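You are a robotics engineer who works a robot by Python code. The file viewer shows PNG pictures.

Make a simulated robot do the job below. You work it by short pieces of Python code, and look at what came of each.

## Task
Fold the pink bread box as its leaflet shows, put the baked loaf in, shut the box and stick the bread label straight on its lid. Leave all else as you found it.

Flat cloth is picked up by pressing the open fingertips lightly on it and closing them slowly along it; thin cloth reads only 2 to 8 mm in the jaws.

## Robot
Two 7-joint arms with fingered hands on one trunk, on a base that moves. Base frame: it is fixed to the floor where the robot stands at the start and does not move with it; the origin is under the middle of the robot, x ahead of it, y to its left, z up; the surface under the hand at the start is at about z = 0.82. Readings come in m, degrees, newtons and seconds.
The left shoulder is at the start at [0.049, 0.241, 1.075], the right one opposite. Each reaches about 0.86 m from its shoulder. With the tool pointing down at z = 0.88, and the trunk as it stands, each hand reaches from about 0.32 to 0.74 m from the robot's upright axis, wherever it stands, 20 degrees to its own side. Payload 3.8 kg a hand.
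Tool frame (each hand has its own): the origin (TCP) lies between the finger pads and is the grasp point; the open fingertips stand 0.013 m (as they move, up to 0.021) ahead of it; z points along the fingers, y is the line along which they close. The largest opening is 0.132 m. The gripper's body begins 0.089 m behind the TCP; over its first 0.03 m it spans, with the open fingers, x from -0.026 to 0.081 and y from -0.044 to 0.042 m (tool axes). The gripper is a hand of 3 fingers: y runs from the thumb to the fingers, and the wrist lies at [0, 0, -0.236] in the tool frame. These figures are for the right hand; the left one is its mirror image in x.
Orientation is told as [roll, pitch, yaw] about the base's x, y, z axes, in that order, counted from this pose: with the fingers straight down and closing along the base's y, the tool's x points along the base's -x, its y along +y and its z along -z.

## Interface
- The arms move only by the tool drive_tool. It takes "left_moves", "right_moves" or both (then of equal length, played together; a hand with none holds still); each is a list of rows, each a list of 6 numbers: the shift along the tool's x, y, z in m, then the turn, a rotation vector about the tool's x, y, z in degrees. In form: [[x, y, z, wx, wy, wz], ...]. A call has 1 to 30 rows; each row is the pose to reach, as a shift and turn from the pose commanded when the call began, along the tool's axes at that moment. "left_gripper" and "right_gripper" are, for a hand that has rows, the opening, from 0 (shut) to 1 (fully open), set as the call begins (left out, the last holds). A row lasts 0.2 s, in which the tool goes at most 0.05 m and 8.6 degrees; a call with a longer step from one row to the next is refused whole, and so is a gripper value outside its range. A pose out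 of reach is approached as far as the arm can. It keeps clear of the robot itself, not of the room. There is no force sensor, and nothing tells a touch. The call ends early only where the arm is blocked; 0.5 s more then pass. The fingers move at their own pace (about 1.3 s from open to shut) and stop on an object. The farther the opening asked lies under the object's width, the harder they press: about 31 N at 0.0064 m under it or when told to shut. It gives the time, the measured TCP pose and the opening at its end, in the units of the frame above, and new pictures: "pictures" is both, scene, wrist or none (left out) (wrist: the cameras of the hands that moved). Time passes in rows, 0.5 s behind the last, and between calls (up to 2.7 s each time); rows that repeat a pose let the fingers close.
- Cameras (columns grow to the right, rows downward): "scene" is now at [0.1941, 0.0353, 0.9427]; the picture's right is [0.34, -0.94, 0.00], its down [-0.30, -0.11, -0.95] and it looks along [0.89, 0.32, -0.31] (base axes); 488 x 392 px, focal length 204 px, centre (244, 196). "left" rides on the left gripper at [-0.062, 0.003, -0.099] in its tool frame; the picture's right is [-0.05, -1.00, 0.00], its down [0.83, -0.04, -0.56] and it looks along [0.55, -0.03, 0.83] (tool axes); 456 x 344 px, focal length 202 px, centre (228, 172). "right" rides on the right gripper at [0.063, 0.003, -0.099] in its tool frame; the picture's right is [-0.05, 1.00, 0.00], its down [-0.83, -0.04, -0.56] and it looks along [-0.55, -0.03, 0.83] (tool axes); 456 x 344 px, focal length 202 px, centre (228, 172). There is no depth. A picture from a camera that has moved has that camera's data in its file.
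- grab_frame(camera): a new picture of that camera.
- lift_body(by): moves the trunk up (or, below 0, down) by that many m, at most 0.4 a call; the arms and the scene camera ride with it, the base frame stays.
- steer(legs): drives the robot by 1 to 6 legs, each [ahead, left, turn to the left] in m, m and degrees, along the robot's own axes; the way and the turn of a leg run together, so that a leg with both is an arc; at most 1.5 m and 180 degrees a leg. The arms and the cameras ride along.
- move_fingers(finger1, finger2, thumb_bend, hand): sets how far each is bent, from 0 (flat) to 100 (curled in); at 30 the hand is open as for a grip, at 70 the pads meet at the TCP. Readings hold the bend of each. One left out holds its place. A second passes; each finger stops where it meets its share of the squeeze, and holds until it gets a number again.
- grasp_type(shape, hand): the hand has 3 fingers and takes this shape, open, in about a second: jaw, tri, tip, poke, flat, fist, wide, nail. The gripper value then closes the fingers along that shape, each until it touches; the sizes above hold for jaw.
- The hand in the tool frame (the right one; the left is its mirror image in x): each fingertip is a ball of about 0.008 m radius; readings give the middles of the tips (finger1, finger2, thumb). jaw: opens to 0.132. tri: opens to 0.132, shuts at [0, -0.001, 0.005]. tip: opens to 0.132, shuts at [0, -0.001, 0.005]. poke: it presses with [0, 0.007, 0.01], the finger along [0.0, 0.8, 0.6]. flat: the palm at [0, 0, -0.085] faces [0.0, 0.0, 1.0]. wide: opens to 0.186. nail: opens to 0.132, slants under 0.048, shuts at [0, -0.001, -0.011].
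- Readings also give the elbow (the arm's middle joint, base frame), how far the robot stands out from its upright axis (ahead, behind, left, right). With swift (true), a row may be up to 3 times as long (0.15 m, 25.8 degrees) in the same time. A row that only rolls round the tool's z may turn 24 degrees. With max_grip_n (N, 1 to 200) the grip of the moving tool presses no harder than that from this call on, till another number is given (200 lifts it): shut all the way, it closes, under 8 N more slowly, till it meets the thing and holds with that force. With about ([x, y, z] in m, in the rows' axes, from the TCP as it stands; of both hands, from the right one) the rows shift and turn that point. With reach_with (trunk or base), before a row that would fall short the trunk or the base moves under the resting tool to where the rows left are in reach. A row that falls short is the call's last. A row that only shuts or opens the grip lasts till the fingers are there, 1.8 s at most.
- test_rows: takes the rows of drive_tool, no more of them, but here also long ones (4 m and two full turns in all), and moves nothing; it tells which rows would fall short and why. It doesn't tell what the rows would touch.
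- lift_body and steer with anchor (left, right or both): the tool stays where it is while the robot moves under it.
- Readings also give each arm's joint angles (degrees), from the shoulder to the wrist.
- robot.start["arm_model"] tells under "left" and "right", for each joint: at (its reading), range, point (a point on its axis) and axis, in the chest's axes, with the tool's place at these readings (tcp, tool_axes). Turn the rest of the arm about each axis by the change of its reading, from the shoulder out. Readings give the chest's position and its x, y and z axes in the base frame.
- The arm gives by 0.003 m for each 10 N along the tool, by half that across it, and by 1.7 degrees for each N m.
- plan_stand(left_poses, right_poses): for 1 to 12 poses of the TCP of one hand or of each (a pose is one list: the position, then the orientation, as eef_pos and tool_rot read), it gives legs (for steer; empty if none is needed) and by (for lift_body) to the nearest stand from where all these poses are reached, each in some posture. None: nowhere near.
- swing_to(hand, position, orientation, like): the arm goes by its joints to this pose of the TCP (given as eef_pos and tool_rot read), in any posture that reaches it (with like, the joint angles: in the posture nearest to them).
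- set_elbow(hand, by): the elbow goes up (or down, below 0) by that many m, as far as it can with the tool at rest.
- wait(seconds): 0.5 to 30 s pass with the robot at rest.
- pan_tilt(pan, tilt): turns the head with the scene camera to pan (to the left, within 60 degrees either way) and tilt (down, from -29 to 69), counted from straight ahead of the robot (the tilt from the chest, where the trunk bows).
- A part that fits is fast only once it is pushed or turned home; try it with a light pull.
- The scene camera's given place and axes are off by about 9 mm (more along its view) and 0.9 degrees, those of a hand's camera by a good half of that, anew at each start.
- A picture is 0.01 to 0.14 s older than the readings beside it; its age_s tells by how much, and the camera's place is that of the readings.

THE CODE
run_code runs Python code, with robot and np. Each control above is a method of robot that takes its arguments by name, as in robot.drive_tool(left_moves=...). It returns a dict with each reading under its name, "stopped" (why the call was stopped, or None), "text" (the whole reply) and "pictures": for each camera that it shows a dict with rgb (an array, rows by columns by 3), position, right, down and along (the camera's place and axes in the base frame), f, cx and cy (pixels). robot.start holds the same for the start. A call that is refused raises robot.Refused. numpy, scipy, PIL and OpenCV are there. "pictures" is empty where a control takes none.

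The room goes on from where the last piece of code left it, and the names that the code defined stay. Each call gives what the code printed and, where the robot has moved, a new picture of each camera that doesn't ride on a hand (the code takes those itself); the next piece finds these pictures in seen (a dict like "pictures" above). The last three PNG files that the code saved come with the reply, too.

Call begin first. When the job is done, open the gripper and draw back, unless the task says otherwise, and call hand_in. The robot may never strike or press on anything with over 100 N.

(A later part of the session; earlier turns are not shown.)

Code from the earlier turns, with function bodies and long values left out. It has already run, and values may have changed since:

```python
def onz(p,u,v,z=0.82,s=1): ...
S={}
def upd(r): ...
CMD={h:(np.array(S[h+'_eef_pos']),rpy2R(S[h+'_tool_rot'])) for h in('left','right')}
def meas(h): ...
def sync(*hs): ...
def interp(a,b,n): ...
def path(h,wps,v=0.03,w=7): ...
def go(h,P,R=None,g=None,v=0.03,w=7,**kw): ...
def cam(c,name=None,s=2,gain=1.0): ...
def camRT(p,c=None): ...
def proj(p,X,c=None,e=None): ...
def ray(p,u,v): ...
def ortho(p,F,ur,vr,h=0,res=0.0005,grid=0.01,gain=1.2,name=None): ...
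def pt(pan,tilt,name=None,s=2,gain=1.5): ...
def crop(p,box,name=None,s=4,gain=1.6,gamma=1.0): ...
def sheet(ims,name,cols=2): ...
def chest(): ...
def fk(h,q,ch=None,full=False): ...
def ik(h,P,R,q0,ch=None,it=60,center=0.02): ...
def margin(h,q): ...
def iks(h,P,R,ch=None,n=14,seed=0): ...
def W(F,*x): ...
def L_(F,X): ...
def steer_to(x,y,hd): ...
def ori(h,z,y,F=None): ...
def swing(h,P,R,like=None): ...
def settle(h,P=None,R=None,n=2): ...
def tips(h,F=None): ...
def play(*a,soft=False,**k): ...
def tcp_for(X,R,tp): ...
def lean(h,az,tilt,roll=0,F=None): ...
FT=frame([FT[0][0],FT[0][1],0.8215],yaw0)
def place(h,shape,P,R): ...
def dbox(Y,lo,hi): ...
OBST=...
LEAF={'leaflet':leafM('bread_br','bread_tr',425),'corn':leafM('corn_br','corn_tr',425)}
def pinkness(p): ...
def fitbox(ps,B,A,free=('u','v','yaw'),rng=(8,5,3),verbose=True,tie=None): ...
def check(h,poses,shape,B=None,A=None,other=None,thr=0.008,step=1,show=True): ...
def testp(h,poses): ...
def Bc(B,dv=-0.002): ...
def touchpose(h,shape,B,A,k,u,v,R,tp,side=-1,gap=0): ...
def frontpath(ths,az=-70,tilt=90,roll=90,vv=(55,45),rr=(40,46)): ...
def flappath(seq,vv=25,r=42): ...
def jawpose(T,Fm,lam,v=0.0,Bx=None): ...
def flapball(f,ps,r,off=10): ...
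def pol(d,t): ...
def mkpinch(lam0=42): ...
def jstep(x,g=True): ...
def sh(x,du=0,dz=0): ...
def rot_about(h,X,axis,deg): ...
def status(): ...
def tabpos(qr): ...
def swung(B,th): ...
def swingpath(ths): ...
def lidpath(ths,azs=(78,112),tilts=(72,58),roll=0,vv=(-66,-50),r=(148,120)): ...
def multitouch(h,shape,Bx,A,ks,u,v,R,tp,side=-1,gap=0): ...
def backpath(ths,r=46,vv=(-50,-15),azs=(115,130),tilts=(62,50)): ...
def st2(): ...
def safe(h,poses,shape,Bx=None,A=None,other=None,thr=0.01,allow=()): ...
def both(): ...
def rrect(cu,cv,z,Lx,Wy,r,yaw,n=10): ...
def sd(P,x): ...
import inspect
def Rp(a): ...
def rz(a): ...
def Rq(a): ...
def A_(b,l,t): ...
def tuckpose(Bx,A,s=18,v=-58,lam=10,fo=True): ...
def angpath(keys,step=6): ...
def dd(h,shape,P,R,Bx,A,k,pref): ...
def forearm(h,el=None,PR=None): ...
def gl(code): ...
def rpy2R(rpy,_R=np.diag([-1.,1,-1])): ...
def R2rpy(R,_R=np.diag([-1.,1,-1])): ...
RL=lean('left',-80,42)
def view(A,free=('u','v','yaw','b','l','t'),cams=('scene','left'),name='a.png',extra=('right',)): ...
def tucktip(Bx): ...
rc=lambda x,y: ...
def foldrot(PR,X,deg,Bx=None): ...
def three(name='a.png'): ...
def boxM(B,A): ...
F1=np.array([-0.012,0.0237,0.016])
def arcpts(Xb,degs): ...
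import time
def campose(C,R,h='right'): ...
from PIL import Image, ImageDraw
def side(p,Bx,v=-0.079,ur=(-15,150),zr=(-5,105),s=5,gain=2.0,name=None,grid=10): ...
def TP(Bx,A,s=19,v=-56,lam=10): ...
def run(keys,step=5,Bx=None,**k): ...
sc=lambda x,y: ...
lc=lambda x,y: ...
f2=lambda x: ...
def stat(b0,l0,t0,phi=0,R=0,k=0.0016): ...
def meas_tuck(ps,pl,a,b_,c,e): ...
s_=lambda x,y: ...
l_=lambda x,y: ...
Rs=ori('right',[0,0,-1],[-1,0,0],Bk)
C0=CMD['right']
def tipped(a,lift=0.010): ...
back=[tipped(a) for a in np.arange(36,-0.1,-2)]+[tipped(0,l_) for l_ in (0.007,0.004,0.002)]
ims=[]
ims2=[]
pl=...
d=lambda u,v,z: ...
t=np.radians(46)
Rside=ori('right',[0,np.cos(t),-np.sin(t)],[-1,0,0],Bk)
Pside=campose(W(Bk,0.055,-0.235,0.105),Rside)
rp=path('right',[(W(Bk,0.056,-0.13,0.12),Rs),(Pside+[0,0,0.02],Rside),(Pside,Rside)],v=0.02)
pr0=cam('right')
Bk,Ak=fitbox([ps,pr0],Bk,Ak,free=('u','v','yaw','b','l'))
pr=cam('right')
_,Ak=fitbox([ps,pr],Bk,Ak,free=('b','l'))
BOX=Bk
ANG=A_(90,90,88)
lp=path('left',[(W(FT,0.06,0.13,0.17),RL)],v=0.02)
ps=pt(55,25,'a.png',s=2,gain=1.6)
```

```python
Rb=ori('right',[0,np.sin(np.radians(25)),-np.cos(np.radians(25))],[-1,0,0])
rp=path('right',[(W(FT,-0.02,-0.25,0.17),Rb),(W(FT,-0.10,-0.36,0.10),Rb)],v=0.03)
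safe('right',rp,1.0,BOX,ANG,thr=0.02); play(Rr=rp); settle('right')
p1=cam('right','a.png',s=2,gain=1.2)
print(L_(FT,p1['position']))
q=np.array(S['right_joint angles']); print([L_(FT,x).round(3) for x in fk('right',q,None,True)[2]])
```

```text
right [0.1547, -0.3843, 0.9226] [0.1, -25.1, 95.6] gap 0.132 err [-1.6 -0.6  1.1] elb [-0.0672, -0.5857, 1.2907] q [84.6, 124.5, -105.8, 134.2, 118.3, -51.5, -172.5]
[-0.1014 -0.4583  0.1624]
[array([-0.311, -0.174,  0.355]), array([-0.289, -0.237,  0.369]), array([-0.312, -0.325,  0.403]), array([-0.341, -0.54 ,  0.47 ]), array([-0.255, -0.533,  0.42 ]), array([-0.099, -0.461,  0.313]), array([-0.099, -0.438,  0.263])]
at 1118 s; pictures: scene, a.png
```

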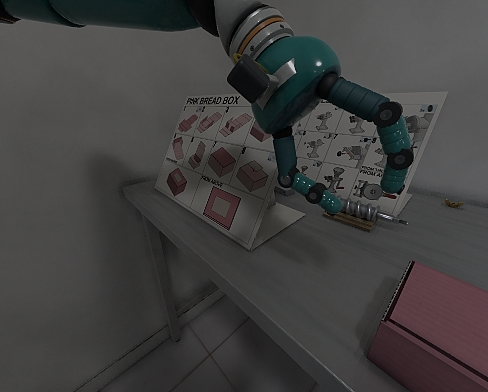

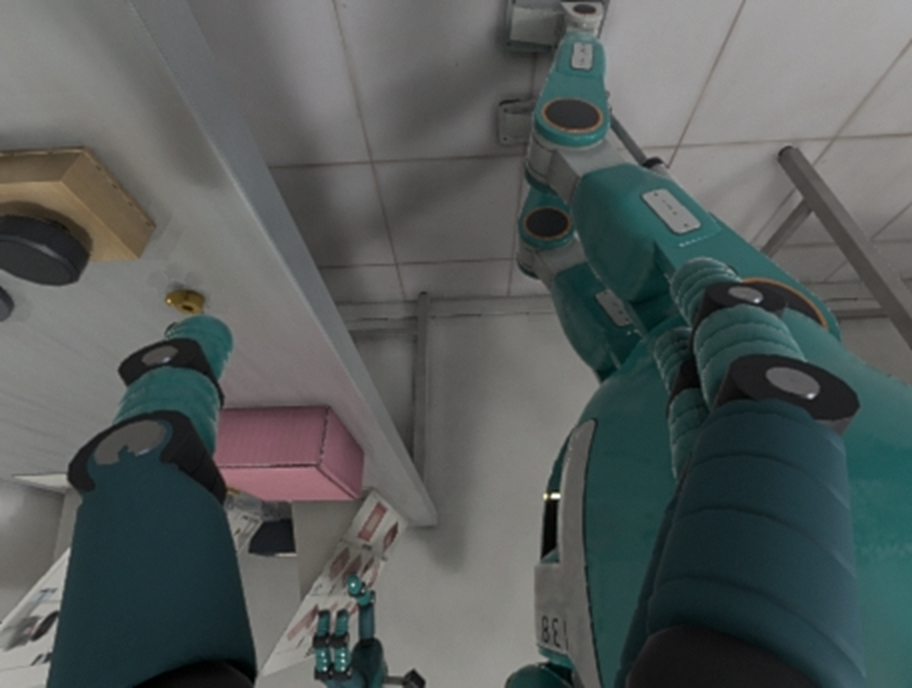

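```python
def onv(p,x,y,v,s=2):
    o,dv=ray(p,x/s,y/s); o=L_(FT,o); dv=FT[1].T@dv; t=(v-o[1])/dv[1]; return (o+t*dv).round(3)
for x,y,v in [(600,385,0),(565,440,0),(545,500,0),(535,565,0),(535,650,0),(507,675,0),(528,165,-0.12),(575,205,-0.12),(505,25,-0.12),(520,255,0.12),(835,320,-0.16)]: print((x,y),onv(p1,x,y,v))
x,y,hd=S['robot x, y, heading']; print('base',L_(FT,[x,y,0.8215]))
```

```text
(600, 385) [-0.268  0.    -0.05 ]
(565, 440) [-0.214  0.     0.017]
(545, 500) [-0.182  0.     0.082]
(535, 565) [-0.164  0.     0.142]
(535, 650) [-0.156  0.     0.21 ]
(507, 675) [-0.129  0.     0.227]
(528, 165) [-0.197 -0.12  -0.318]
(575, 205) [-0.245 -0.12  -0.236]
(505, 25) [-0.202 -0.12  -0.734]
(520, 255) [-0.215  0.12  -0.384]
(835, 320) [-0.422 -0.16  -0.029]
base [-0.3198  0.0001  0.    ]
at 1118 s; pictures: none, as the robot has not moved
```

```python
def chest_at(ub,vb,hd):
    x,y,h0=S['robot x, y, heading']; c,C=chest(); Q=rz(hd+5.57-h0); b=W(FT,ub,vb,0); b[2]=0
    return b+Q@(c-np.array([x,y,0])),Q@C
def dtri(Y,tri2,v0,v1):
    p=Y[:,[0,2]]; ins=np.ones(len(Y),bool); dm=np.full(len(Y),9.)
    for a,b in zip(tri2,np.roll(tri2,-1,0)):
        e=b-a; t=np.clip((p-a)@e/(e@e),0,1); dm=np.minimum(dm,np.linalg.norm(p-a-t[:,None]*e,axis=1)); ins&=(e[0]*(p[:,1]-a[1])-e[1]*(p[:,0]-a[0]))<=0
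    dm[ins]=0; return np.hypot(dm,np.maximum(0,np.maximum(v0-Y[:,1],Y[:,1]-v1)))
WEDGE={'bread':(np.array([(0.07,0),(0.218,0.263),(0.262,0)]),0.283,0.712),'cornw':(np.array([(0.386,0),(0.535,0.263),(0.58,0)]),0.128,0.555)}
OBST['bracket']=((0.31,0.42,0),(0.39,0.55,0.035)); OBST['wall']=((-1,0.80,-1),(1,1,2))
def armclear(h,q,shape,ch=None,skip=()):
    P,R,pts,_=fk(h,q,ch,True); X,r,lab=place(h,shape,P,R); X=list(X); r=list(r); lab=list(lab)
    for a,b,ra,rb,nm in ((pts[1],pts[3],.07,.06,'upper'),(pts[3],pts[4],.06,.058,'fore'),(pts[4],pts[5],.058,.045,'fore')):
        for t in np.linspace(0,1,8): X.append(a+(b-a)*t); r.append(ra+(rb-ra)*t); lab.append(nm)
    Y=(np.array(X)-FT[0])@FT[1]; r=np.array(r); out=[]
    for nm,dv in [(k,dbox(Y,*v)) for k,v in OBST.items()]+[(k,dtri(Y,*v)) for k,v in WEDGE.items()]:
        if nm in skip: continue
        dv=dv-r; k=dv.argmin(); out.append((round(dv[k]*1000),nm+'/'+lab[k]))
    return sorted(out)
def pickR(h,az,p,up=True):
    a,p=np.radians(az),np.radians(p); hd=np.array([np.cos(a),np.sin(a),0]); z=hd*np.cos(p)+[0,0,-np.sin(p)]; y=hd*np.sin(p)+[0,0,np.cos(p)]
    return ori(h,z,y if up else -y)
XL=W(FT,0.312,0.655,0.072)
for p in (10,20,30):
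  for az in (80,90,100):
    for h,up in (('right',True),('right',False)):
        R=pickR(h,az,p,up); X,r,lab=place(h,0.2,XL,R); Y=(X-FT[0])@FT[1]
        o=sorted((round((dv-r).min()*1000),k+'/'+lab[(dv-r).argmin()]) for k,dv in [(k,dbox(Y,*v)) for k,v in OBST.items()]+[(k,dtri(Y,*v)) for k,v in WEDGE.items()])
        print(p,az,up,'cam side',(FT[1].T@R[:,0]).round(1),o[:3])
```

```text
10 80 True cam side [-1.   0.2  0. ] [(-20, 'bread/wrist'), (14, 'bracket/palm'), (23, 'table/thp')]
10 80 False cam side [ 1.  -0.2 -0. ] [(-20, 'bread/wrist'), (14, 'bracket/palm'), (26, 'table/f1p')]
10 90 True cam side [-1.  0.  0.] [(-19, 'bread/cam'), (10, 'bracket/palm'), (23, 'table/thp')]
10 90 False cam side [ 1. -0. -0.] [(10, 'bracket/palm'), (15, 'bread/pack'), (26, 'table/f1p')]
10 100 True cam side [-1.  -0.2  0. ] [(-1, 'bread/cam'), (10, 'bracket/palm'), (23, 'table/thp')]
10 100 False cam side [ 1.   0.2 -0. ] [(10, 'bracket/palm'), (17, 'cornw/cam'), (26, 'table/f1p')]
20 80 True cam side [-1.   0.2 -0. ] [(-19, 'bread/cam'), (29, 'bracket/thp'), (32, 'table/thp')]
20 80 False cam side [ 1.  -0.2  0. ] [(-11, 'bread/wrist'), (27, 'bracket/f1p'), (35, 'table/f1p')]
20 90 True cam side [-1.  0.  0.] [(-16, 'bread/cam'), (26, 'bracket/thp'), (32, 'table/thp')]
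20 90 False cam side [ 1. -0. -0.] [(19, 'bread/pack'), (27, 'bracket/f1p'), (35, 'table/f1p')]
20 100 True cam side [-1.  -0.2  0. ] [(1, 'bread/cam'), (27, 'bracket/thp'), (32, 'table/thp')]
20 100 False cam side [ 1.   0.2 -0. ] [(27, 'bracket/f2p'), (27, 'cornw/cam'), (35, 'table/f1p')]
30 80 True cam side [-1.   0.2  0. ] [(-19, 'bread/cam'), (36, 'bracket/thp'), (43, 'table/thp')]
30 80 False cam side [ 1.  -0.2  0. ] [(-2, 'bread/wrist'), (36, 'bracket/f1p'), (40, 'table/f1m')]
30 90 True cam side [-1.  0.  0.] [(-14, 'bread/cam'), (34, 'bracket/thp'), (43, 'table/thp')]
30 90 False cam side [ 1. -0.  0.] [(22, 'bread/pack'), (37, 'bracket/f1p'), (40, 'table/f1m')]
30 100 True cam side [-1.  -0.2  0. ] [(3, 'bread/cam'), (35, 'bracket/thp'), (43, 'table/thp')]
30 100 False cam side [1.  0.2 0. ] [(36, 'bracket/f2p'), (39, 'bread/f2tip'), (39, 'cornw/cam')]
at 1118 s; pictures: none, as the robot has not moved
```

```python
import itertools
res=[]; t0=time.time()
for h,up in (('right',False),('left',True)):
  for p in (20,30):
    R=pickR(h,98,p,up); wr=XL-R[:,2]*0.236
    for hd,ub in ((0,-0.19),(20,-0.21),(40,-0.24),(60,-0.26),(80,-0.27)):
      for vb in ((0.1,0.2,0.3,0.4,0.5) if h=='right' else (-0.1,0.0,0.1,0.2)):
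        ch=chest_at(ub,vb,hd); shp=fk(h,np.array(S[h+'_joint angles']),ch,True)[2][1]
        if np.linalg.norm(shp-wr)>0.615: continue
        best=None
        for q,mg,el in iks(h,XL,R,ch,n=8):
            c=armclear(h,q,0.2,ch); ca=[x for x in c if x[1].split('/')[1] in('upper','fore')]
            if mg>4 and (best is None or ca[0][0]>best[0]): best=(ca[0][0],ca[0][1],h,p,hd,ub,vb,round(mg),q.round(0).tolist(),L_(FT,el).round(2).tolist())
        if best: res.append(best)
print(time.time()-t0)
for r in sorted(res,reverse=True)[:25]: print(r)
```

```text
25.424986362457275
(634, 'nut/upper', 'right', 30, 80, -0.27, 0.4, 8, [36.0, 114.0, -92.0, 108.0, 70.0, 38.0, -164.0], [0.28, 0.33, 0.46])
(597, 'disc/upper', 'right', 30, 60, -0.26, 0.5, 30, [36.0, 104.0, -74.0, 106.0, 39.0, 27.0, -142.0], [0.25, 0.27, 0.41])
(579, 'disc/fore', 'right', 20, 60, -0.26, 0.5, 18, [26.0, 100.0, -68.0, 102.0, 48.0, 39.0, -154.0], [0.26, 0.27, 0.39])
(549, 'nut/upper', 'right', 30, 80, -0.27, 0.3, 16, [35.0, 105.0, -75.0, 101.0, 66.0, 23.0, -156.0], [0.29, 0.26, 0.42])
(546, 'nut/upper', 'right', 20, 80, -0.27, 0.3, 6, [31.0, 101.0, -76.0, 98.0, 74.0, 37.0, -166.0], [0.29, 0.27, 0.39])
(161, 'auger/fore', 'right', 30, 60, -0.26, 0.4, 44, [45.0, 92.0, -70.0, 100.0, 16.0, 15.0, -118.0], [0.27, 0.22, 0.37])
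(160, 'auger/fore', 'right', 30, 80, -0.27, 0.2, 51, [42.0, 91.0, -67.0, 88.0, 30.0, 11.0, -121.0], [0.29, 0.21, 0.36])
(156, 'auger/fore', 'right', 30, 60, -0.26, 0.3, 55, [64.0, 79.0, -84.0, 89.0, 6.0, 12.0, -103.0], [0.28, 0.2, 0.35])
(155, 'auger/fore', 'right', 30, 80, -0.27, 0.1, 62, [64.0, 77.0, -85.0, 68.0, 14.0, 15.0, -100.0], [0.27, 0.2, 0.34])
(154, 'auger/fore', 'right', 30, 60, -0.26, 0.2, 52, [77.0, 63.0, -95.0, 70.0, 8.0, 15.0, -97.0], [0.27, 0.2, 0.34])
(121, 'auger/fore', 'right', 20, 80, -0.27, 0.2, 23, [31.0, 88.0, -58.0, 86.0, 55.0, 20.0, -149.0], [0.29, 0.2, 0.33])
(110, 'auger/fore', 'right', 20, 80, -0.27, 0.1, 50, [49.0, 74.0, -65.0, 66.0, 27.0, 18.0, -122.0], [0.27, 0.18, 0.29])
(107, 'auger/fore', 'right', 20, 60, -0.26, 0.3, 53, [46.0, 75.0, -62.0, 86.0, 13.0, 16.0, -119.0], [0.28, 0.18, 0.29])
(33, 'bread/fore', 'right', 20, 60, -0.26, 0.2, 62, [61.0, 61.0, -73.0, 68.0, 8.0, 17.0, -110.0], [0.27, 0.18, 0.28])
(30, 'bread/fore', 'right', 30, 40, -0.24, 0.4, 54, [77.0, 65.0, -93.0, 87.0, -1.0, 17.0, -99.0], [0.26, 0.21, 0.34])
(30, 'bread/fore', 'right', 20, 60, -0.26, 0.4, 37, [28.0, 87.0, -53.0, 97.0, 28.0, 22.0, -135.0], [0.27, 0.2, 0.32])
(23, 'bread/fore', 'right', 30, 40, -0.24, 0.3, 49, [84.0, 49.0, -98.0, 70.0, 2.0, 19.0, -95.0], [0.25, 0.21, 0.34])
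(19, 'bread/fore', 'right', 30, 40, -0.24, 0.5, 47, [65.0, 80.0, -86.0, 97.0, -3.0, 22.0, -103.0], [0.24, 0.22, 0.35])
(17, 'bread/fore', 'right', 20, 40, -0.24, 0.4, 60, [61.0, 63.0, -75.0, 84.0, 1.0, 22.0, -110.0], [0.25, 0.19, 0.29])
(17, 'bread/fore', 'right', 20, 40, -0.24, 0.3, 65, [71.0, 48.0, -82.0, 68.0, 4.0, 22.0, -107.0], [0.24, 0.18, 0.28])
(6, 'bread/fore', 'right', 20, 80, -0.27, 0.4, 28, [-38.0, 65.0, 19.0, 102.0, -18.0, 25.0, -101.0], [0.23, 0.19, 0.28])
(1, 'bread/fore', 'right', 30, 20, -0.21, 0.4, 48, [88.0, 37.0, -99.0, 69.0, -3.0, 25.0, -95.0], [0.22, 0.22, 0.33])
(0, 'bread/fore', 'right', 30, 20, -0.21, 0.5, 51, [83.0, 53.0, -96.0, 83.0, -8.0, 26.0, -97.0], [0.22, 0.22, 0.34])
(-1, 'bread/fore', 'right', 20, 40, -0.24, 0.5, 51, [49.0, 76.0, -69.0, 93.0, 4.0, 27.0, -116.0], [0.23, 0.2, 0.3])
(-9, 'bread/fore', 'right', 20, 20, -0.21, 0.4, 59, [77.0, 36.0, -87.0, 66.0, -2.0, 29.0, -105.0], [0.21, 0.2, 0.28])
at 1118 s; pictures: none, as the robot has not moved
```

```python
def armclear(h,q,shape,ch=None,skip=(),part='arm'):
    P,R,pts,_=fk(h,q,ch,True); X,r,lab=[],[],[]
    if part!='arm': X,r,lab=[list(x) for x in place(h,shape,P,R)]
    if part!='hand':
      for a,b,ra,rb,nm in ((pts[1],pts[3],.07,.06,'upper'),(pts[3],pts[4],.06,.058,'fore'),(pts[4],pts[5],.058,.045,'fore')):
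        for t in np.linspace(0,1,8): X.append(a+(b-a)*t); r.append(ra+(rb-ra)*t); lab.append(nm)
    Y=(np.array(X)-FT[0])@FT[1]; r=np.array(r); out=[]
    for nm,dv in [(k,dbox(Y,*v)) for k,v in OBST.items()]+[(k,dtri(Y,*v)) for k,v in WEDGE.items()]:
        if nm in skip: continue
        dv=dv-r; k=dv.argmin(); out.append((round(dv[k]*1000),nm+'/'+lab[k]))
    return sorted(out)
h='right'
for p in (20,30):
    R=pickR(h,100,p,False)
    for hd,ub in ((60,-0.26),(75,-0.27),(90,-0.27)):
      for vb in (0.1,0.2,0.3):
        ch=chest_at(ub,vb,hd)
        sols=[(armclear(h,q,0.2,ch)[0][0],round(mg),int(q[5]),L_(FT,el).round(2).tolist()) for q,mg,el in iks(h,XL,R,ch,n=10) if mg>4]
        print(p,hd,vb,sorted(sols,reverse=True)[:5])
```

```text
20 60 0.1 [(-22, 24, 35, [0.19, 0.21, 0.27]), (-30, 23, 39, [0.18, 0.2, 0.24]), (-45, 23, -44, [0.17, 0.21, 0.22]), (-46, 23, 44, [0.17, 0.21, 0.22]), (-58, 23, 50, [0.16, 0.22, 0.22])]
20 60 0.2 [(33, 62, 21, [0.27, 0.18, 0.28]), (15, 63, 27, [0.24, 0.16, 0.21]), (-58, 47, 57, [0.15, 0.21, 0.12])]
20 60 0.3 [(49, 41, -29, [0.28, 0.23, 0.36]), (41, 54, 19, [0.28, 0.18, 0.3]), (36, 60, 19, [0.27, 0.17, 0.27]), (18, 61, 26, [0.25, 0.16, 0.22]), (-58, 51, 62, [0.15, 0.23, 0.09])]
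20 75 0.1 [(28, 55, 22, [0.26, 0.19, 0.29]), (27, 55, 22, [0.26, 0.17, 0.26]), (20, 40, -30, [0.25, 0.22, 0.33]), (13, 54, 27, [0.24, 0.17, 0.22]), (-8, 54, 36, [0.22, 0.17, 0.18])]
20 75 0.2 [(50, 46, -28, [0.29, 0.22, 0.35]), (48, 44, 19, [0.29, 0.19, 0.31]), (43, 65, 17, [0.28, 0.17, 0.27]), (27, 65, 23, [0.26, 0.16, 0.22]), (-1, 66, 36, [0.23, 0.16, 0.16])]
20 75 0.3 [(52, 48, -33, [0.29, 0.25, 0.38]), (46, 19, 28, [0.29, 0.23, 0.36]), (38, 52, 19, [0.27, 0.18, 0.28]), (19, 52, 25, [0.25, 0.16, 0.22]), (-58, 52, 62, [0.15, 0.23, 0.09])]
20 90 0.1 [(44, 69, 17, [0.28, 0.17, 0.27]), (44, 52, -30, [0.28, 0.23, 0.35]), (44, 30, 24, [0.28, 0.21, 0.33]), (29, 70, 22, [0.26, 0.16, 0.22]), (5, 70, 33, [0.24, 0.16, 0.17])]
20 90 0.2 [(60, 47, -38, [0.29, 0.27, 0.39]), (60, 11, 38, [0.29, 0.26, 0.39]), (47, 50, 16, [0.29, 0.17, 0.28]), (26, 53, 23, [0.26, 0.16, 0.22]), (-58, 54, 60, [0.16, 0.22, 0.09])]
20 90 0.3 [(61, 39, -52, [0.29, 0.34, 0.43]), (61, 4, 53, [0.29, 0.34, 0.43]), (26, 29, 21, [0.26, 0.18, 0.28]), (-9, 40, 36, [0.21, 0.17, 0.18]), (-58, 45, 64, [0.14, 0.23, 0.09])]
30 60 0.1 [(-25, 26, 33, [0.2, 0.22, 0.29]), (-26, 26, 37, [0.19, 0.21, 0.27]), (-40, 25, -43, [0.18, 0.21, 0.25]), (-55, 25, 50, [0.17, 0.22, 0.23])]
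30 60 0.2 [(37, 53, 18, [0.27, 0.2, 0.34]), (33, 66, 19, [0.27, 0.19, 0.31]), (29, 65, 24, [0.26, 0.18, 0.27]), (17, 40, -32, [0.25, 0.17, 0.24]), (-48, 55, 57, [0.19, 0.21, 0.15])]
30 60 0.3 [(51, 57, 15, [0.28, 0.21, 0.35]), (38, 58, 21, [0.27, 0.18, 0.28]), (29, 41, -27, [0.26, 0.17, 0.25]), (-55, 52, 62, [0.18, 0.22, 0.12])]
30 75 0.1 [(29, 56, 20, [0.26, 0.2, 0.33]), (25, 56, 25, [0.26, 0.18, 0.27]), (4, 56, 37, [0.24, 0.18, 0.22]), (-40, 56, 53, [0.19, 0.2, 0.17])]
30 75 0.2 [(55, 62, 14, [0.29, 0.21, 0.35]), (50, 62, 14, [0.29, 0.19, 0.33]), (45, 63, 19, [0.28, 0.18, 0.29]), (18, 63, 36, [0.26, 0.17, 0.21]), (-48, 54, 60, [0.19, 0.21, 0.13])]
30 75 0.3 [(66, 36, -21, [0.29, 0.25, 0.4]), (60, 39, 17, [0.29, 0.23, 0.38]), (47, 49, 14, [0.29, 0.21, 0.35]), (38, 49, 19, [0.28, 0.18, 0.29]), (-53, 49, 62, [0.18, 0.21, 0.12])]
30 90 0.1 [(56, 39, -22, [0.27, 0.24, 0.38]), (53, 55, 17, [0.28, 0.22, 0.36]), (44, 68, 19, [0.28, 0.18, 0.29]), (24, 71, 33, [0.26, 0.17, 0.22]), (-36, 57, 56, [0.2, 0.2, 0.14])]
30 90 0.2 [(66, 43, -24, [0.29, 0.26, 0.41]), (66, 23, 24, [0.29, 0.26, 0.41]), (56, 52, 13, [0.3, 0.21, 0.35]), (48, 50, 18, [0.29, 0.18, 0.29]), (-46, 53, 60, [0.19, 0.21, 0.12])]
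30 90 0.3 [(67, 10, 39, [0.28, 0.33, 0.45]), (66, 33, -40, [0.28, 0.34, 0.46]), (41, 20, 15, [0.28, 0.21, 0.35]), (8, 36, 36, [0.24, 0.18, 0.22]), (-58, 42, 64, [0.17, 0.22, 0.11])]
at 1118 s; pictures: none, as the robot has not moved
```

```python
UB,VB,HD=-0.28,0.24,78
chT=chest_at(UB,VB,HD); c0,C0_=chest()
Rpk=pickR('right',100,25,False)
Phigh=W(FT,0.29,0.50,0.40)
sols=iks('right',Phigh,Rpk,chT,n=16)
for q,mg,el in sols: print(q.round(0),round(mg),L_(FT,el).round(2),armclear('right',q,0.3,chT,part='all')[:2])
# same pose relative to the chest at the present stand
Pn=c0+C0_@(chT[1].T@(Phigh-chT[0])); Rn=C0_@chT[1].T@Rpk
print(L_(FT,Pn))
for q,mg,el in iks('right',XL,Rpk,chT,n=16): print('pick',q.round(0),round(mg),L_(FT,el).round(2),armclear('right',q,0.2,chT)[:1])
```

```text
[-14.  72.  66. 109. -73.  73. -15.] 35 [0.26 0.09 0.29] [(113, 'bread/upper'), (180, 'auger/upper')]
[ 152.   44.  110.  111.  -91. -100.   46.] 15 [0.08 0.37 0.64] [(114, 'bread/f2m'), (223, 'cornw/cam')]
[-26.  75.  70. 109. 113. -65. 161.] 11 [0.25 0.06 0.32] [(114, 'bread/f2m'), (207, 'cornw/fore')]
[ 98. 141. -86. 112. -29.  43. -48.] 6 [0.2  0.02 0.46] [(114, 'bread/f2m'), (223, 'cornw/cam')]
[ 0.0542 -0.5026  0.4   ]
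pick [  6.  74. -11.  86. -47.  22. -67.] 58 [0.27 0.17 0.26] [(33, 'bread/fore')]
pick [  14.   85.  -32.   86.   -1.   17. -102.] 58 [0.28 0.19 0.31] [(43, 'bread/fore')]
pick [  13.   36.   30.   86. -103.   62.  -51.] 53 [0.17 0.22 0.11] [(-58, 'bread/fore')]
pick [  57.   93.  -93.   88. -121.  -27.   33.] 43 [0.28 0.24 0.38] [(58, 'bread/fore')]
pick [  35.   92.  -63.   87.   41.   21. -135.] 37 [0.28 0.22 0.35] [(51, 'bread/fore')]
pick [ 24.  23.  48.  87.  61. -79. 122.] 36 [0.11 0.28 0.08] [(-60, 'bread/fore')]
pick [  58.   10.   94.   88.   18. -107.   90.] 8 [0.05 0.45 0.15] [(-56, 'bread/fore')]
at 1118 s; pictures: none, as the robot has not moved
```

```python
def trace(h,poses,q0,ch):
    q=np.array(q0,float); out=[]
    for P,R in poses:
        q,e,a,el=ik(h,P,R,q,ch); out.append((q.copy(),e,el))
    return out
way=[(XL,Rpk),(W(FT,0.318,0.60,0.10),Rpk),(W(FT,0.32,0.60,0.20),pickR('right',100,38,False)),(W(FT,0.31,0.60,0.35),pickR('right',100,45,False))]
pp=[]
for a,b in zip(way[:-1],way[1:]): pp+=interp(a,b,6)
for q0 in ([57,93,-93,88,-121,-27,33],[35,92,-63,87,41,21,-135]):
    tr=trace('right',[way[0]]+pp,q0,chT)
    for q,e,el in tr[::3]: print(q.round(0),'%.4f'%e,round(margin('right',q)),L_(FT,el).round(2),armclear('right',q,0.25,chT,part='all')[:2])
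    print()
```

```text
[  57.   93.  -93.   88. -121.  -27.   33.] 0.0000 43 [0.28 0.24 0.38] [(30, 'bracket/f2p'), (33, 'cornw/cam')]
[  52.   98.  -88.   92. -123.  -27.   33.] 0.0000 41 [0.28 0.22 0.4 ] [(21, 'bracket/f2p'), (35, 'cornw/cam')]
[  43.  103.  -81.   96. -125.  -29.   34.] 0.0000 39 [0.28 0.19 0.41] [(28, 'bracket/f2m'), (39, 'cornw/cam')]
[  32.  110.  -60.  100. -152.  -21.   66.] 0.0000 12 [0.27 0.17 0.45] [(59, 'bread/f2tip'), (69, 'cornw/cam')]
[ -20.  135.  -21.   97. -126.  -33.   61.] 0.0000 12 [0.22 0.24 0.55] [(69, 'bread/f2tip'), (99, 'cornw/cam')]
[  -9.  144.  -29.   96. -137.  -38.   79.] 0.0000 3 [0.18 0.24 0.59] [(77, 'bread/f2tip'), (143, 'cornw/cam')]
[   3.  145.  -28.   91. -162.  -43.  106.] 0.0003 2 [0.16 0.21 0.61] [(98, 'bread/f2tip'), (171, 'wall/thtip')]

[  17.   86.  -36.   86.    7.   17. -108.] 0.0000 58 [0.28 0.19 0.32] [(30, 'bracket/f2p'), (33, 'cornw/cam')]
[ -0.  81. -12.  90. -25.  19. -82.] 0.0000 54 [0.27 0.15 0.3 ] [(21, 'bracket/f2p'), (35, 'cornw/cam')]
[-11.  79.   1.  93. -36.  22. -73.] 0.0000 51 [0.27 0.12 0.29] [(28, 'bracket/f2m'), (39, 'cornw/cam')]
[-17.  90.   9.  97. -44.  24. -54.] 0.0000 47 [0.27 0.13 0.36] [(59, 'bread/f2tip'), (69, 'cornw/cam')]
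[-13.  87.  21.  98. -69.  42. -29.] 0.0000 46 [0.28 0.13 0.34] [(69, 'bread/f2tip'), (99, 'cornw/cam')]
[ -8.  90.  29.  96. -72.  57. -21.] 0.0000 48 [0.28 0.14 0.37] [(77, 'bread/f2tip'), (143, 'cornw/cam')]
[ -4.  99.  32.  91. -67.  66. -18.] 0.0000 48 [0.28 0.16 0.42] [(98, 'bread/f2tip'), (171, 'wall/thtip')]
at 1118 s; pictures: none, as the robot has not moved
```

```python
Ph,Rh=W(FT,0.31,0.60,0.39),pickR('right',100,45,False)
qh=ik('right',Ph,Rh,[-4,99,32,91,-67,66,-18],chT)[0]
c0,C0_=chest(); Pn=c0+C0_@(chT[1].T@(Ph-chT[0])); Rn=C0_@chT[1].T@Rh
print(qh.round(0),L_(FT,Pn),armclear('right',qh,0.3,part='all')[:3])
Ru=lean('right',20,55)
rp=path('right',[(W(FT,-0.06,-0.38,0.22),None),(W(FT,0.05,-0.40,0.40),Ru)],v=0.03)
print(testp('right',rp)); check('right',rp,1.0,BOX,ANG,thr=0.05)
```

```text
[ -1. 103.  32.  87. -63.  69. -18.] [ 0.1562 -0.5011  0.39  ] [(144, 'mill/f1tip'), (265, 'crank/f1m'), (324, 'block/f2tip')]
every row is in reach
right n 27 ik err 0.0001 ang 0.0 margin 2 end q [116. 137. -83. 129. 116. -53.  -1.]
at 1118 s; pictures: scene
```

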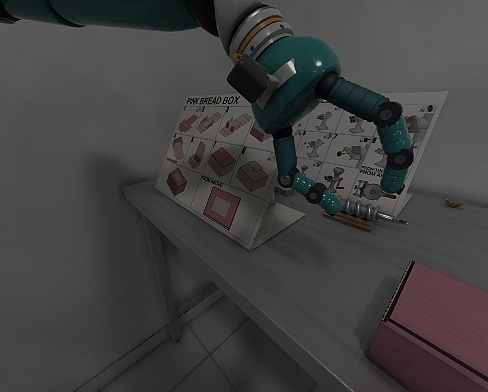

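```python
def goto(ub,vb,hd):
    b=W(FT,ub,vb,0); steer_to(b[0],b[1],hd+5.57); x,y,h0=S['robot x, y, heading']; print('FT base',L_(FT,[x,y,0.8215]).round(3),h0-5.57)
go('right',W(FT,-0.04,-0.38,0.22),None,g=0.3,v=0.03)
goto(-0.52,0,0)
c0,C0_=chest(); Pn=c0+C0_@(chT[1].T@(Ph-chT[0])); Rn=C0_@chT[1].T@Rh
swing('right',Pn,Rn,like=qh)
print(S['stands out'],L_(FT,meas('left')[0]),L_(FT,meas('right')[0]),L_(FT,S['right_elbow']))
ps=pt(0,20,'a.png',s=2,gain=1.5)
```

```text
right [0.2189, -0.3995, 1.0391] [0.1, -25.0, 95.7] gap 0.058 err [ 0.9 -1.7 -2.4] elb [-0.0505, -0.589, 1.2915] q [92.8, 122.3, -88.5, 121.7, 130.2, -74.4, -168.2]
[-0.3004, -0.0665, 5.0] None []
FT base [-0.524  0.     0.   ] -0.5700000000000003
None []
right [0.2176, -0.52, 1.2134] [-45.2, 0.3, 117.7] gap 0.0392 err [0. 0. 0.] elb [-0.2007, -0.6103, 1.2523] q [170.7, 118.9, -136.1, 91.5, -69.1, 71.2, -18.1]
[0.508, 0.28, 0.596, 0.627] [-0.1452  0.1285  0.17  ] [-0.0523 -0.5016  0.3919] [-0.4773 -0.5509  0.4308]
at 1129 s; pictures: scene, a.png
```

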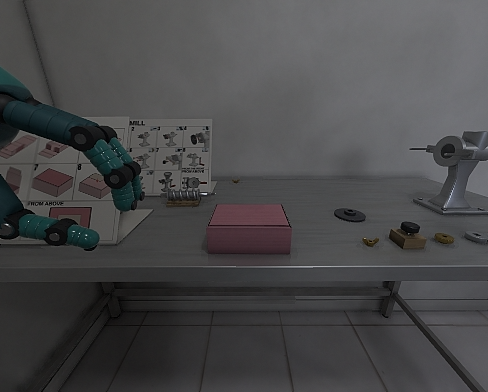

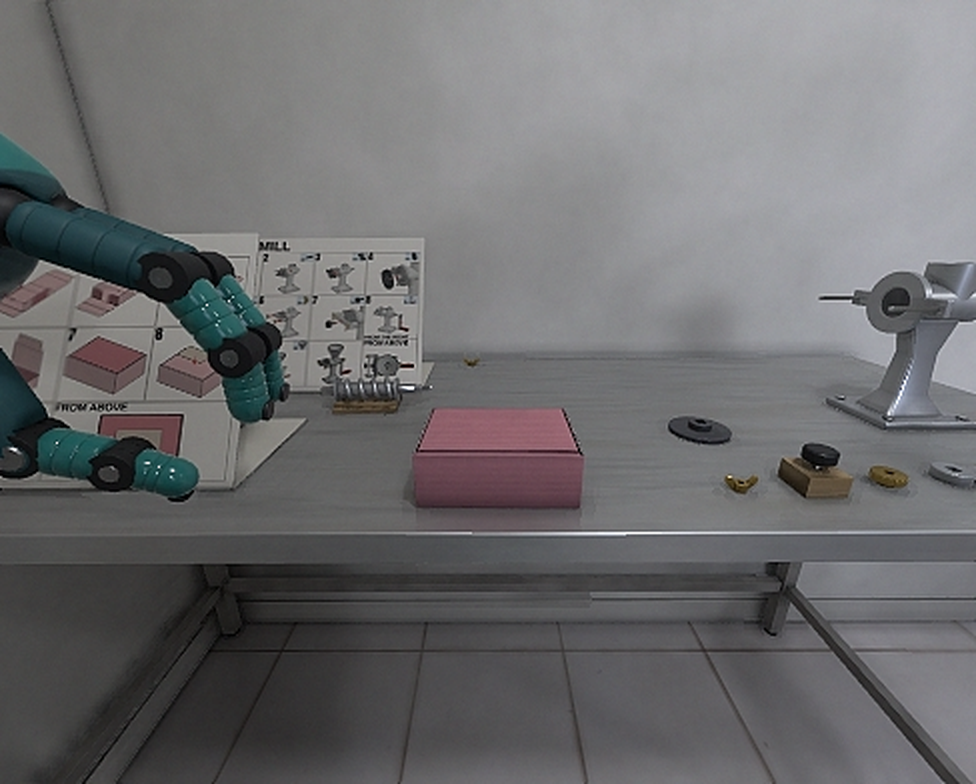

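```python
goto(-0.60,0,0)
def here(P,R):
    c0,C0_=chest(); return c0+C0_@(chT[1].T@(P-chT[0])), C0_@chT[1].T@R
Pm,Rm=here(*way[2]); qm=ik('right',Pm,Rm,[-13,87,21,98,-69,42,-29])[0]; print(qm.round(0),L_(FT,Pm))
swing('right',Pm,Rm,like=qm)
print(L_(FT,S['right_elbow']))
```

```text
[-0.3768, -0.0715, 5.3] None []
FT base [-0.6    0.002  0.   ] -0.27000000000000046
[-11.  85.  21.  98. -72.  44. -28.] [-0.1188 -0.5116  0.1811]
None []
right [0.1521, -0.5362, 1.0028] [-50.4, -0.7, 117.8] gap 0.0392 err [0. 0. 0.] elb [-0.3069, -0.6369, 1.1496] q [-9.1, 84.4, 19.2, 97.1, -72.5, 45.1, -28.1]
[-0.5856 -0.567   0.3281]
at 1137 s; pictures: scene
```

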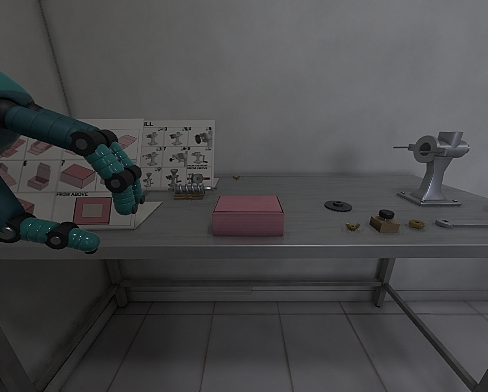

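```python
def rep(ch=None):
    q=np.array(S['right_joint angles']); el=fk('right',q,ch,True)[2][3]
    print(q.round(0),L_(FT,el).round(2),armclear('right',q,0.25,ch)[:1],armclear('right',q,0.25,ch,part='hand')[:2])
for T in (way[1],way[0],way[1],way[2],(Ph,Rh)):
    Pm,Rm=here(*T); assert L_(FT,Pm)[0]<-0.04
    go('right',Pm,Rm,v=0.025,quiet=True); rep(chT)
```

```text
[ -7.  62.  16.  94. -72.  37. -51.] [0.24 0.11 0.21] [(31, 'bread/fore')] [(28, 'bracket/f2m'), (39, 'cornw/cam')]
[  5.  60.   6.  86. -75.  35. -52.] [0.24 0.17 0.19] [(8, 'bread/fore')] [(29, 'bracket/f2p'), (32, 'cornw/cam')]
[ -7.  62.  15.  94. -71.  37. -51.] [0.24 0.11 0.21] [(32, 'bread/fore')] [(28, 'bracket/f2m'), (39, 'cornw/cam')]
[-12.  85.  22.  98. -72.  44. -28.] [0.27 0.13 0.34] [(79, 'bread/fore')] [(68, 'bread/f2tip'), (100, 'cornw/cam')]
[ -7. 104.  37.  87. -62.  68. -18.] [0.27 0.17 0.44] [(130, 'bread/upper')] [(126, 'bread/f2tip'), (172, 'wall/thtip')]
at 1144 s; pictures: scene
```

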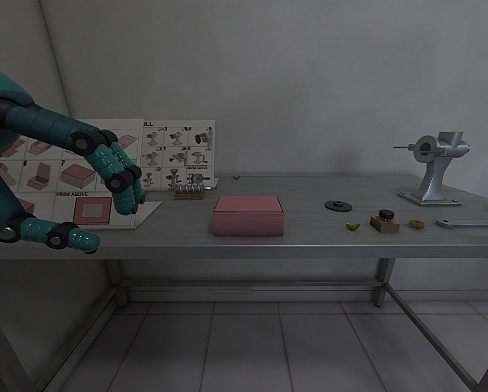

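```python
def elb(by):
    r=upd(robot.set_elbow(hand='right',by=by)); sync('right')
go('right',*here(*way[2]),v=0.03,quiet=True); rep(chT)
elb(0.05); rep(chT)
go('right',*here(*way[1]),v=0.02,quiet=True); rep(chT)
elb(0.04); rep(chT)
go('right',*here(*way[0]),v=0.01,quiet=True); rep(chT)
go('right',*here(way[0][0]+np.array([0,0,0.06]),way[0][1]),v=0.01,quiet=True); rep(chT)
go('right',*here(*way[2]),v=0.02,quiet=True); rep(chT)
```

```text
[-12.  85.  24.  98. -72.  44. -28.] [0.27 0.13 0.34] [(81, 'bread/fore')] [(70, 'bread/f2tip'), (104, 'cornw/cam')]
[-19.  92.  21.  97. -62.  36. -33.] [0.27 0.13 0.37] [(93, 'bread/fore')] [(68, 'bread/f2tip'), (98, 'cornw/cam')]
[ -9.  69.  12.  93. -60.  31. -58.] [0.25 0.11 0.24] [(44, 'bread/fore')] [(36, 'bracket/f2m'), (40, 'cornw/cam')]
[-11.  76.   5.  93. -42.  24. -69.] [0.26 0.11 0.28] [(52, 'bread/fore')] [(34, 'bracket/f2m'), (39, 'cornw/cam')]
[  7.  73. -12.  85. -47.  23. -66.] [0.27 0.17 0.25] [(31, 'bread/fore')] [(31, 'bracket/f2p'), (33, 'cornw/cam')]
[  5.  82. -10.  90. -45.  22. -59.] [0.28 0.17 0.3 ] [(49, 'bread/fore')] [(49, 'bread/f2tip'), (62, 'cornw/cam')]
[-33. 102.  25.  96. -41.  29. -47.] [0.27 0.14 0.42] [(109, 'bread/fore')] [(69, 'bread/f2tip'), (97, 'cornw/cam')]
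at 1155 s; pictures: scene
```

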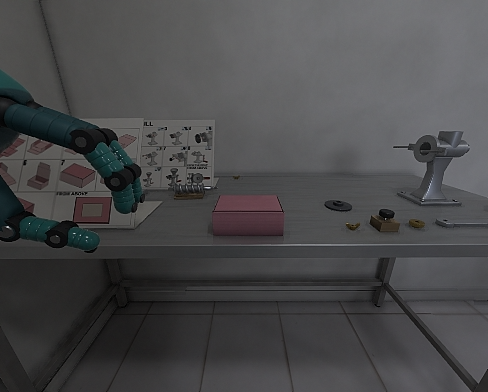

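```python
elb(-0.08); rep(chT)
go('right',*here(Ph,Rh),v=0.03,quiet=True); rep(chT)
upd(robot.set_elbow(hand='left',by=-0.15)); sync('left'); print(S['stands out'])
goto(-0.38,0.05,0)
r=upd(robot.steer(legs=[[0,0,HD-(S['robot x, y, heading'][2]-5.57)]])); sync(); print(r['stopped'],S['robot x, y, heading']); rep()
goto(-0.33,VB,HD); rep()
ps=pt(-60,55,'a.png',s=2,gain=1.6)
pr=cam('right','b.png',s=2,gain=1.2)
```

```text
[-14.  87.  25.  98. -68.  43. -30.] [0.27 0.12 0.35] [(89, 'bread/fore')] [(71, 'bread/f2tip'), (108, 'cornw/cam')]
[-11. 105.  40.  87. -61.  67. -19.] [0.27 0.17 0.45] [(133, 'bread/upper')] [(124, 'bread/f2tip'), (171, 'wall/thtip')]
[0.523, 0.28, 0.587, 0.63]
[-0.1568, -0.0019, 5.5] None []
FT base [-0.375  0.05   0.   ] -0.07000000000000028
None [-0.1543, -0.0037, 82.9]
[-11. 105.  40.  87. -61.  67. -19.] [ 0.18 -0.01  0.44] [(212, 'bread/fore')] [(62, 'bread/f2tip'), (270, 'cornw/cam')]
[-0.1315, 0.1959, 83.2] None []
FT base [-0.33   0.245  0.   ] 77.63
[-11. 105.  40.  87. -61.  67. -19.] [0.22 0.18 0.44] [(134, 'bread/upper')] [(71, 'bread/f2tip'), (163, 'wall/thtip')]
at 1169 s; pictures: scene, a.png, b.png
```

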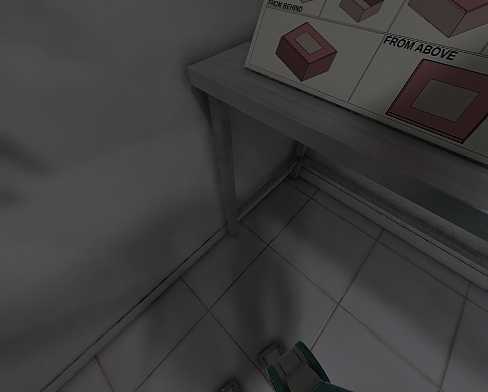

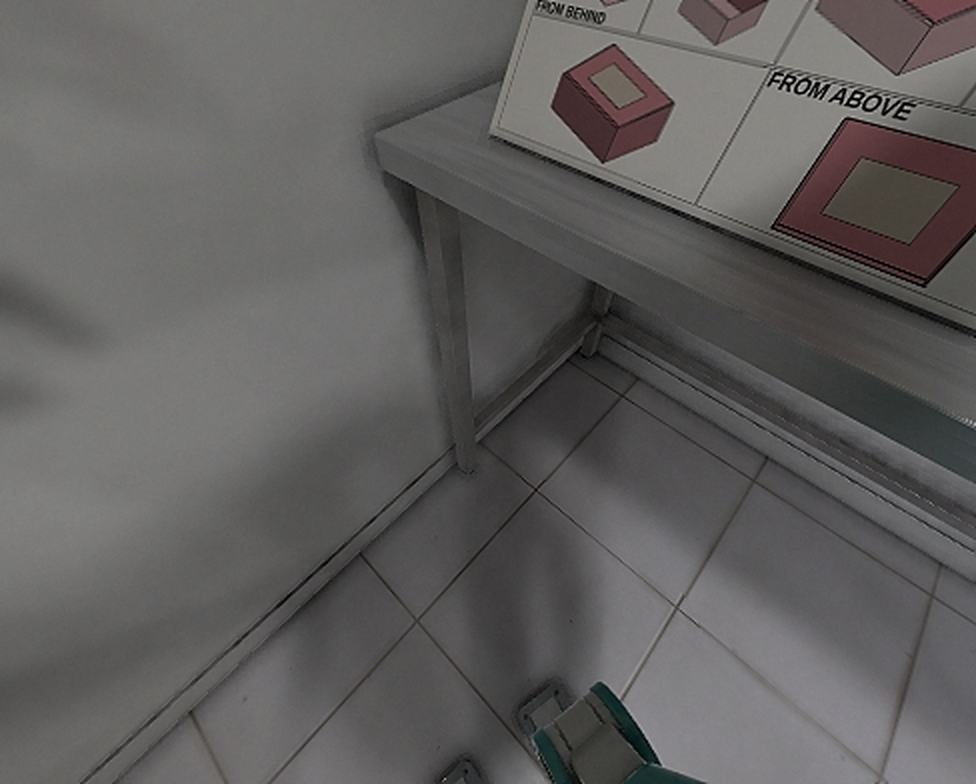

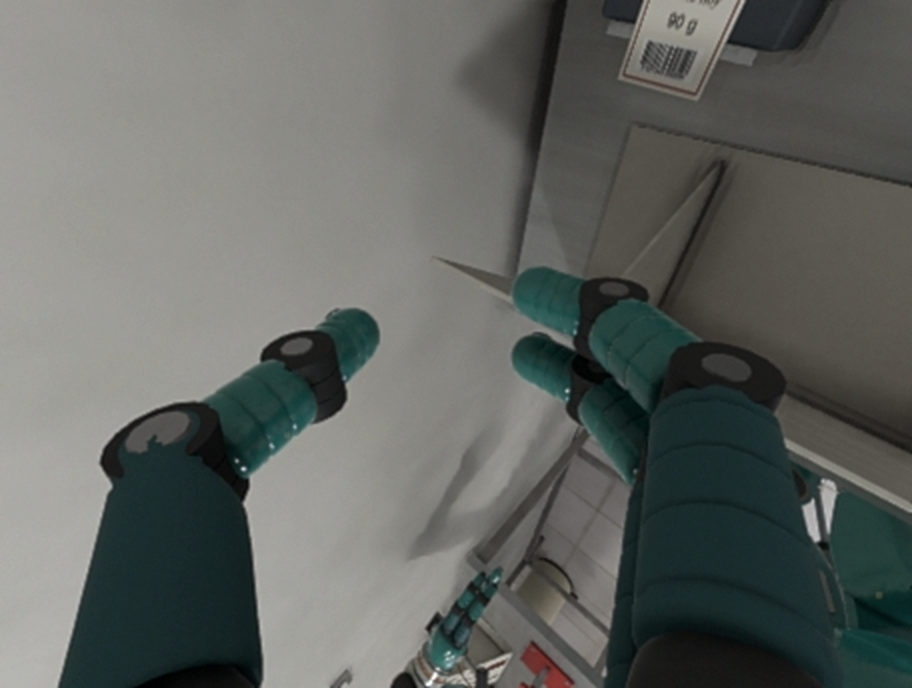

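```python
def draw(p,polys,name=None,s=2,gain=1.3,box=None):
    im=Image.fromarray(np.clip(p['rgb']*gain,0,255).astype(np.uint8)); im=im.resize((im.width*s,im.height*s),Image.LANCZOS); dr=ImageDraw.Draw(im)
    o,M,_,_=camRT(p)
    for X in polys:
        X=np.array(X)
        for a,b in zip(X,np.roll(X,-1,0)):
            Z=a+(b-a)*np.linspace(0,1,20)[:,None]; Z=Z[(Z-o)@M[:,2]>0.02]
            if len(Z)>1: dr.line([tuple(x) for x in proj(p,Z)*s],fill=(255,255,0))
    if box: im=im.crop([x*s for x in box])
    if name: im.save(name)
    return im
Wf=lambda L:[W(FT,*x) for x in L]
LABEL=np.array([(0.451,0.708,0.893),(0.453,0.648,0.893),(0.544,0.650,0.893),(0.541,0.710,0.893)])
MAP=[Wf([(0.07,0.283,0),(0.218,0.283,0.263),(0.218,0.712,0.263),(0.07,0.712,0)]),Wf([(0.07,0.283,0),(0.262,0.283,0),(0.262,0.712,0),(0.07,0.712,0)]),LABEL,Wf([(0,-0.5,-0.0015),(0,0.8,-0.0015),(0.62,0.8,-0.0015)]),Wf([(0.386,0.128,0),(0.535,0.128,0.263),(0.535,0.555,0.263),(0.386,0.555,0)])]
draw(pr,MAP,'b.png')
ps=pt(-60,22,None)
M=LEAF['leaflet'][0]; FL=(M[:3,3],M[:3,:3])
ortho(ps,FL,(0,0.21),(0,0.425),res=0.0003,grid=0,gain=1.9,name='a.png')
```

```text
at 1170 s; pictures: scene, b.png, a.png
```

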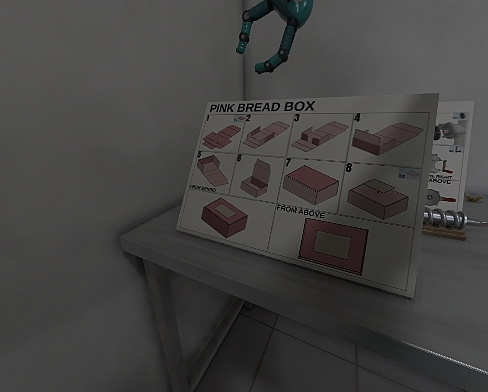

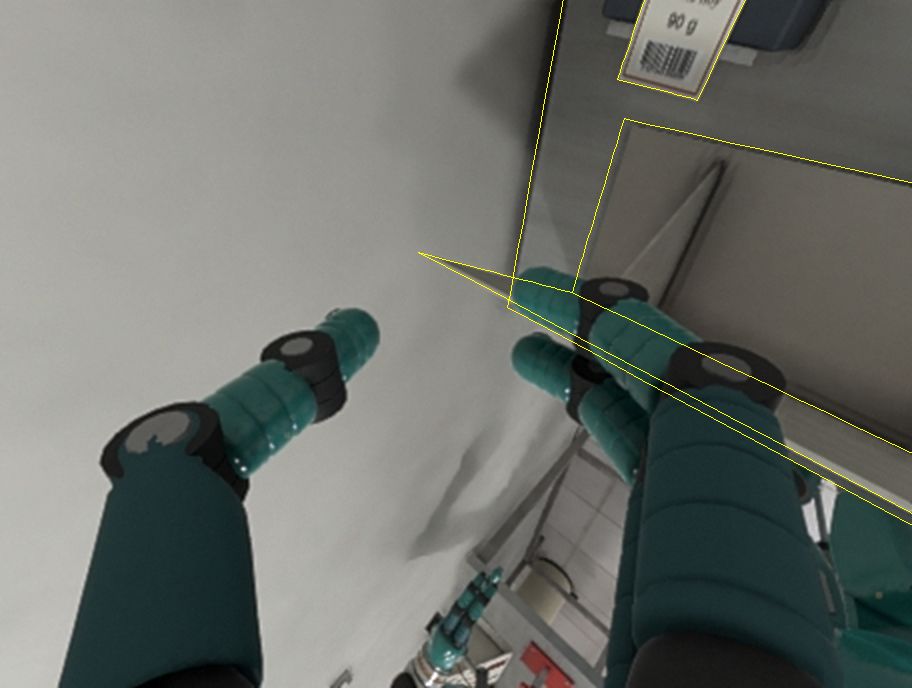

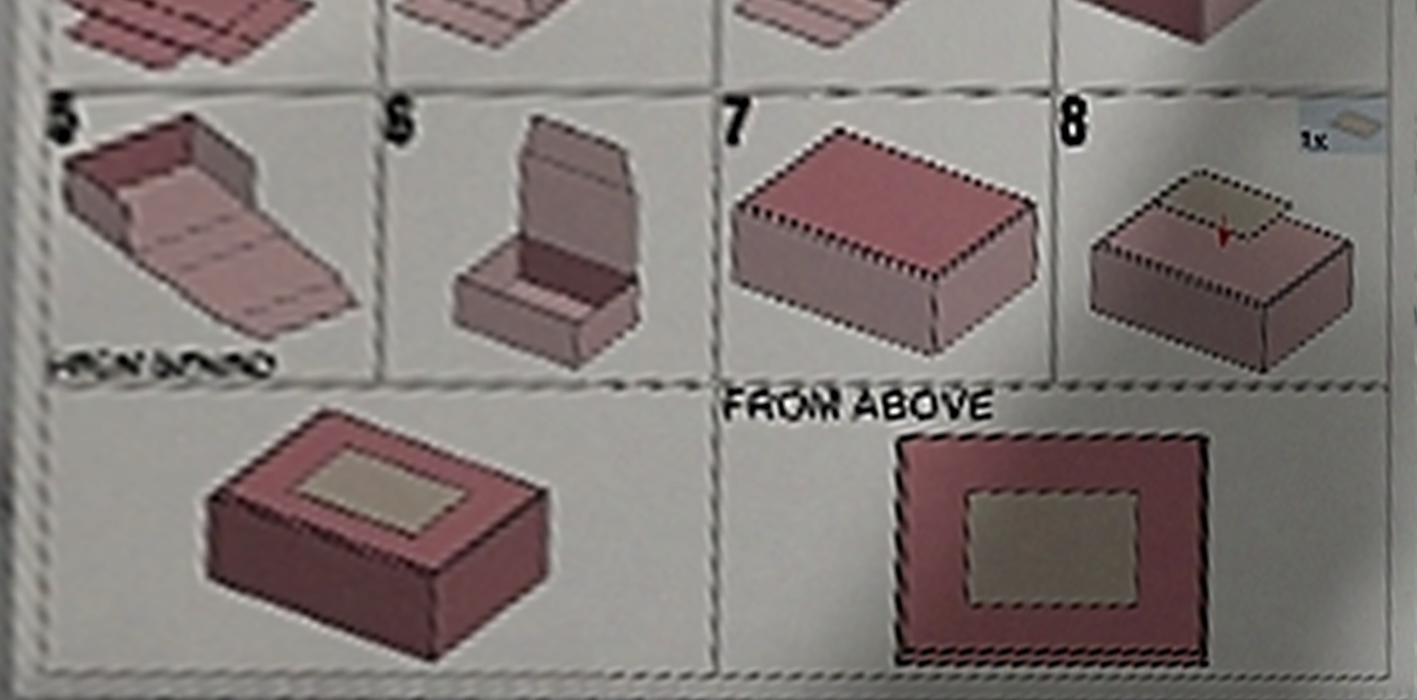

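```python
for x,y in [(507,5),(507,48),(500,102),(500,143)]: print(L_(FT,onz(p1,x,y,0.02,2)).round(3))
# knee cover and hip cover sizes -> distance
for nm,(x,y) in {'knee':(572,113),'hip':(785,305),'kneefar':(547,222)}.items(): print(nm,[onv(p1,x,y,v).tolist() for v in (-0.15,-0.2)])
crop(p1,(240,0,456,344),'a.png',s=3,gain=1.4)
```

```text
[-0.211 -0.126 -0.802]
[-0.216 -0.054 -0.802]
[-0.206  0.055 -0.802]
[-0.212  0.156 -0.802]
knee [[-0.26, -0.15, -0.381], [-0.235, -0.2, -0.294]]
hip [[-0.397, -0.15, -0.054], [-0.35, -0.2, -0.019]]
kneefar [[-0.198, -0.15, -0.177], [-0.183, -0.2, -0.122]]
at 1170 s; pictures: a.png
```

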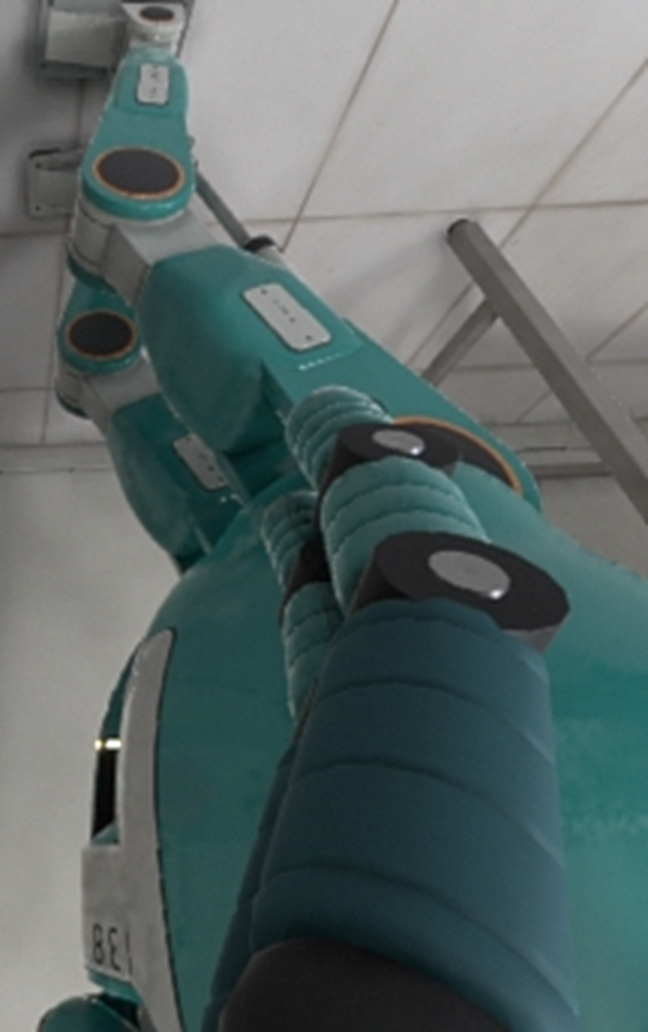

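```python
goto(-0.27,0.24,HD); rep()
pA=cam('right')
go('right',W(FT,0.335,0.60,0.30),pickR('right',100,45,False),v=0.025,quiet=True); rep()
go('right',W(FT,0.33,0.60,0.21),pickR('right',100,38,False),v=0.02,quiet=True); rep()
elb(0.05); rep(); settle('right')
pB=cam('right')
draw(pB,MAP,'a.png'); draw(pA,MAP,'b.png')
```

```text
[-0.0743, 0.1958, 83.2] None []
FT base [-0.273  0.239  0.   ] 77.63
[-11. 105.  40.  87. -61.  67. -19.] [0.28 0.17 0.43] [(117, 'bread/upper')] [(109, 'bread/f2tip'), (168, 'wall/thtip')]
[-12.  99.  36.  91. -65.  60. -23.] [0.28 0.16 0.4 ] [(108, 'bread/upper')] [(99, 'bread/f2tip'), (148, 'cornw/cam')]
[-13.  88.  26.  97. -68.  44. -29.] [0.28 0.13 0.34] [(93, 'bread/fore')] [(83, 'bread/f2tip'), (94, 'cornw/cam')]
[-26.  96.  29.  96. -54.  36. -37.] [0.28 0.13 0.39] [(111, 'bread/fore')] [(83, 'bread/f2tip'), (94, 'cornw/cam')]
at 1176 s; pictures: scene, a.png, b.png
```

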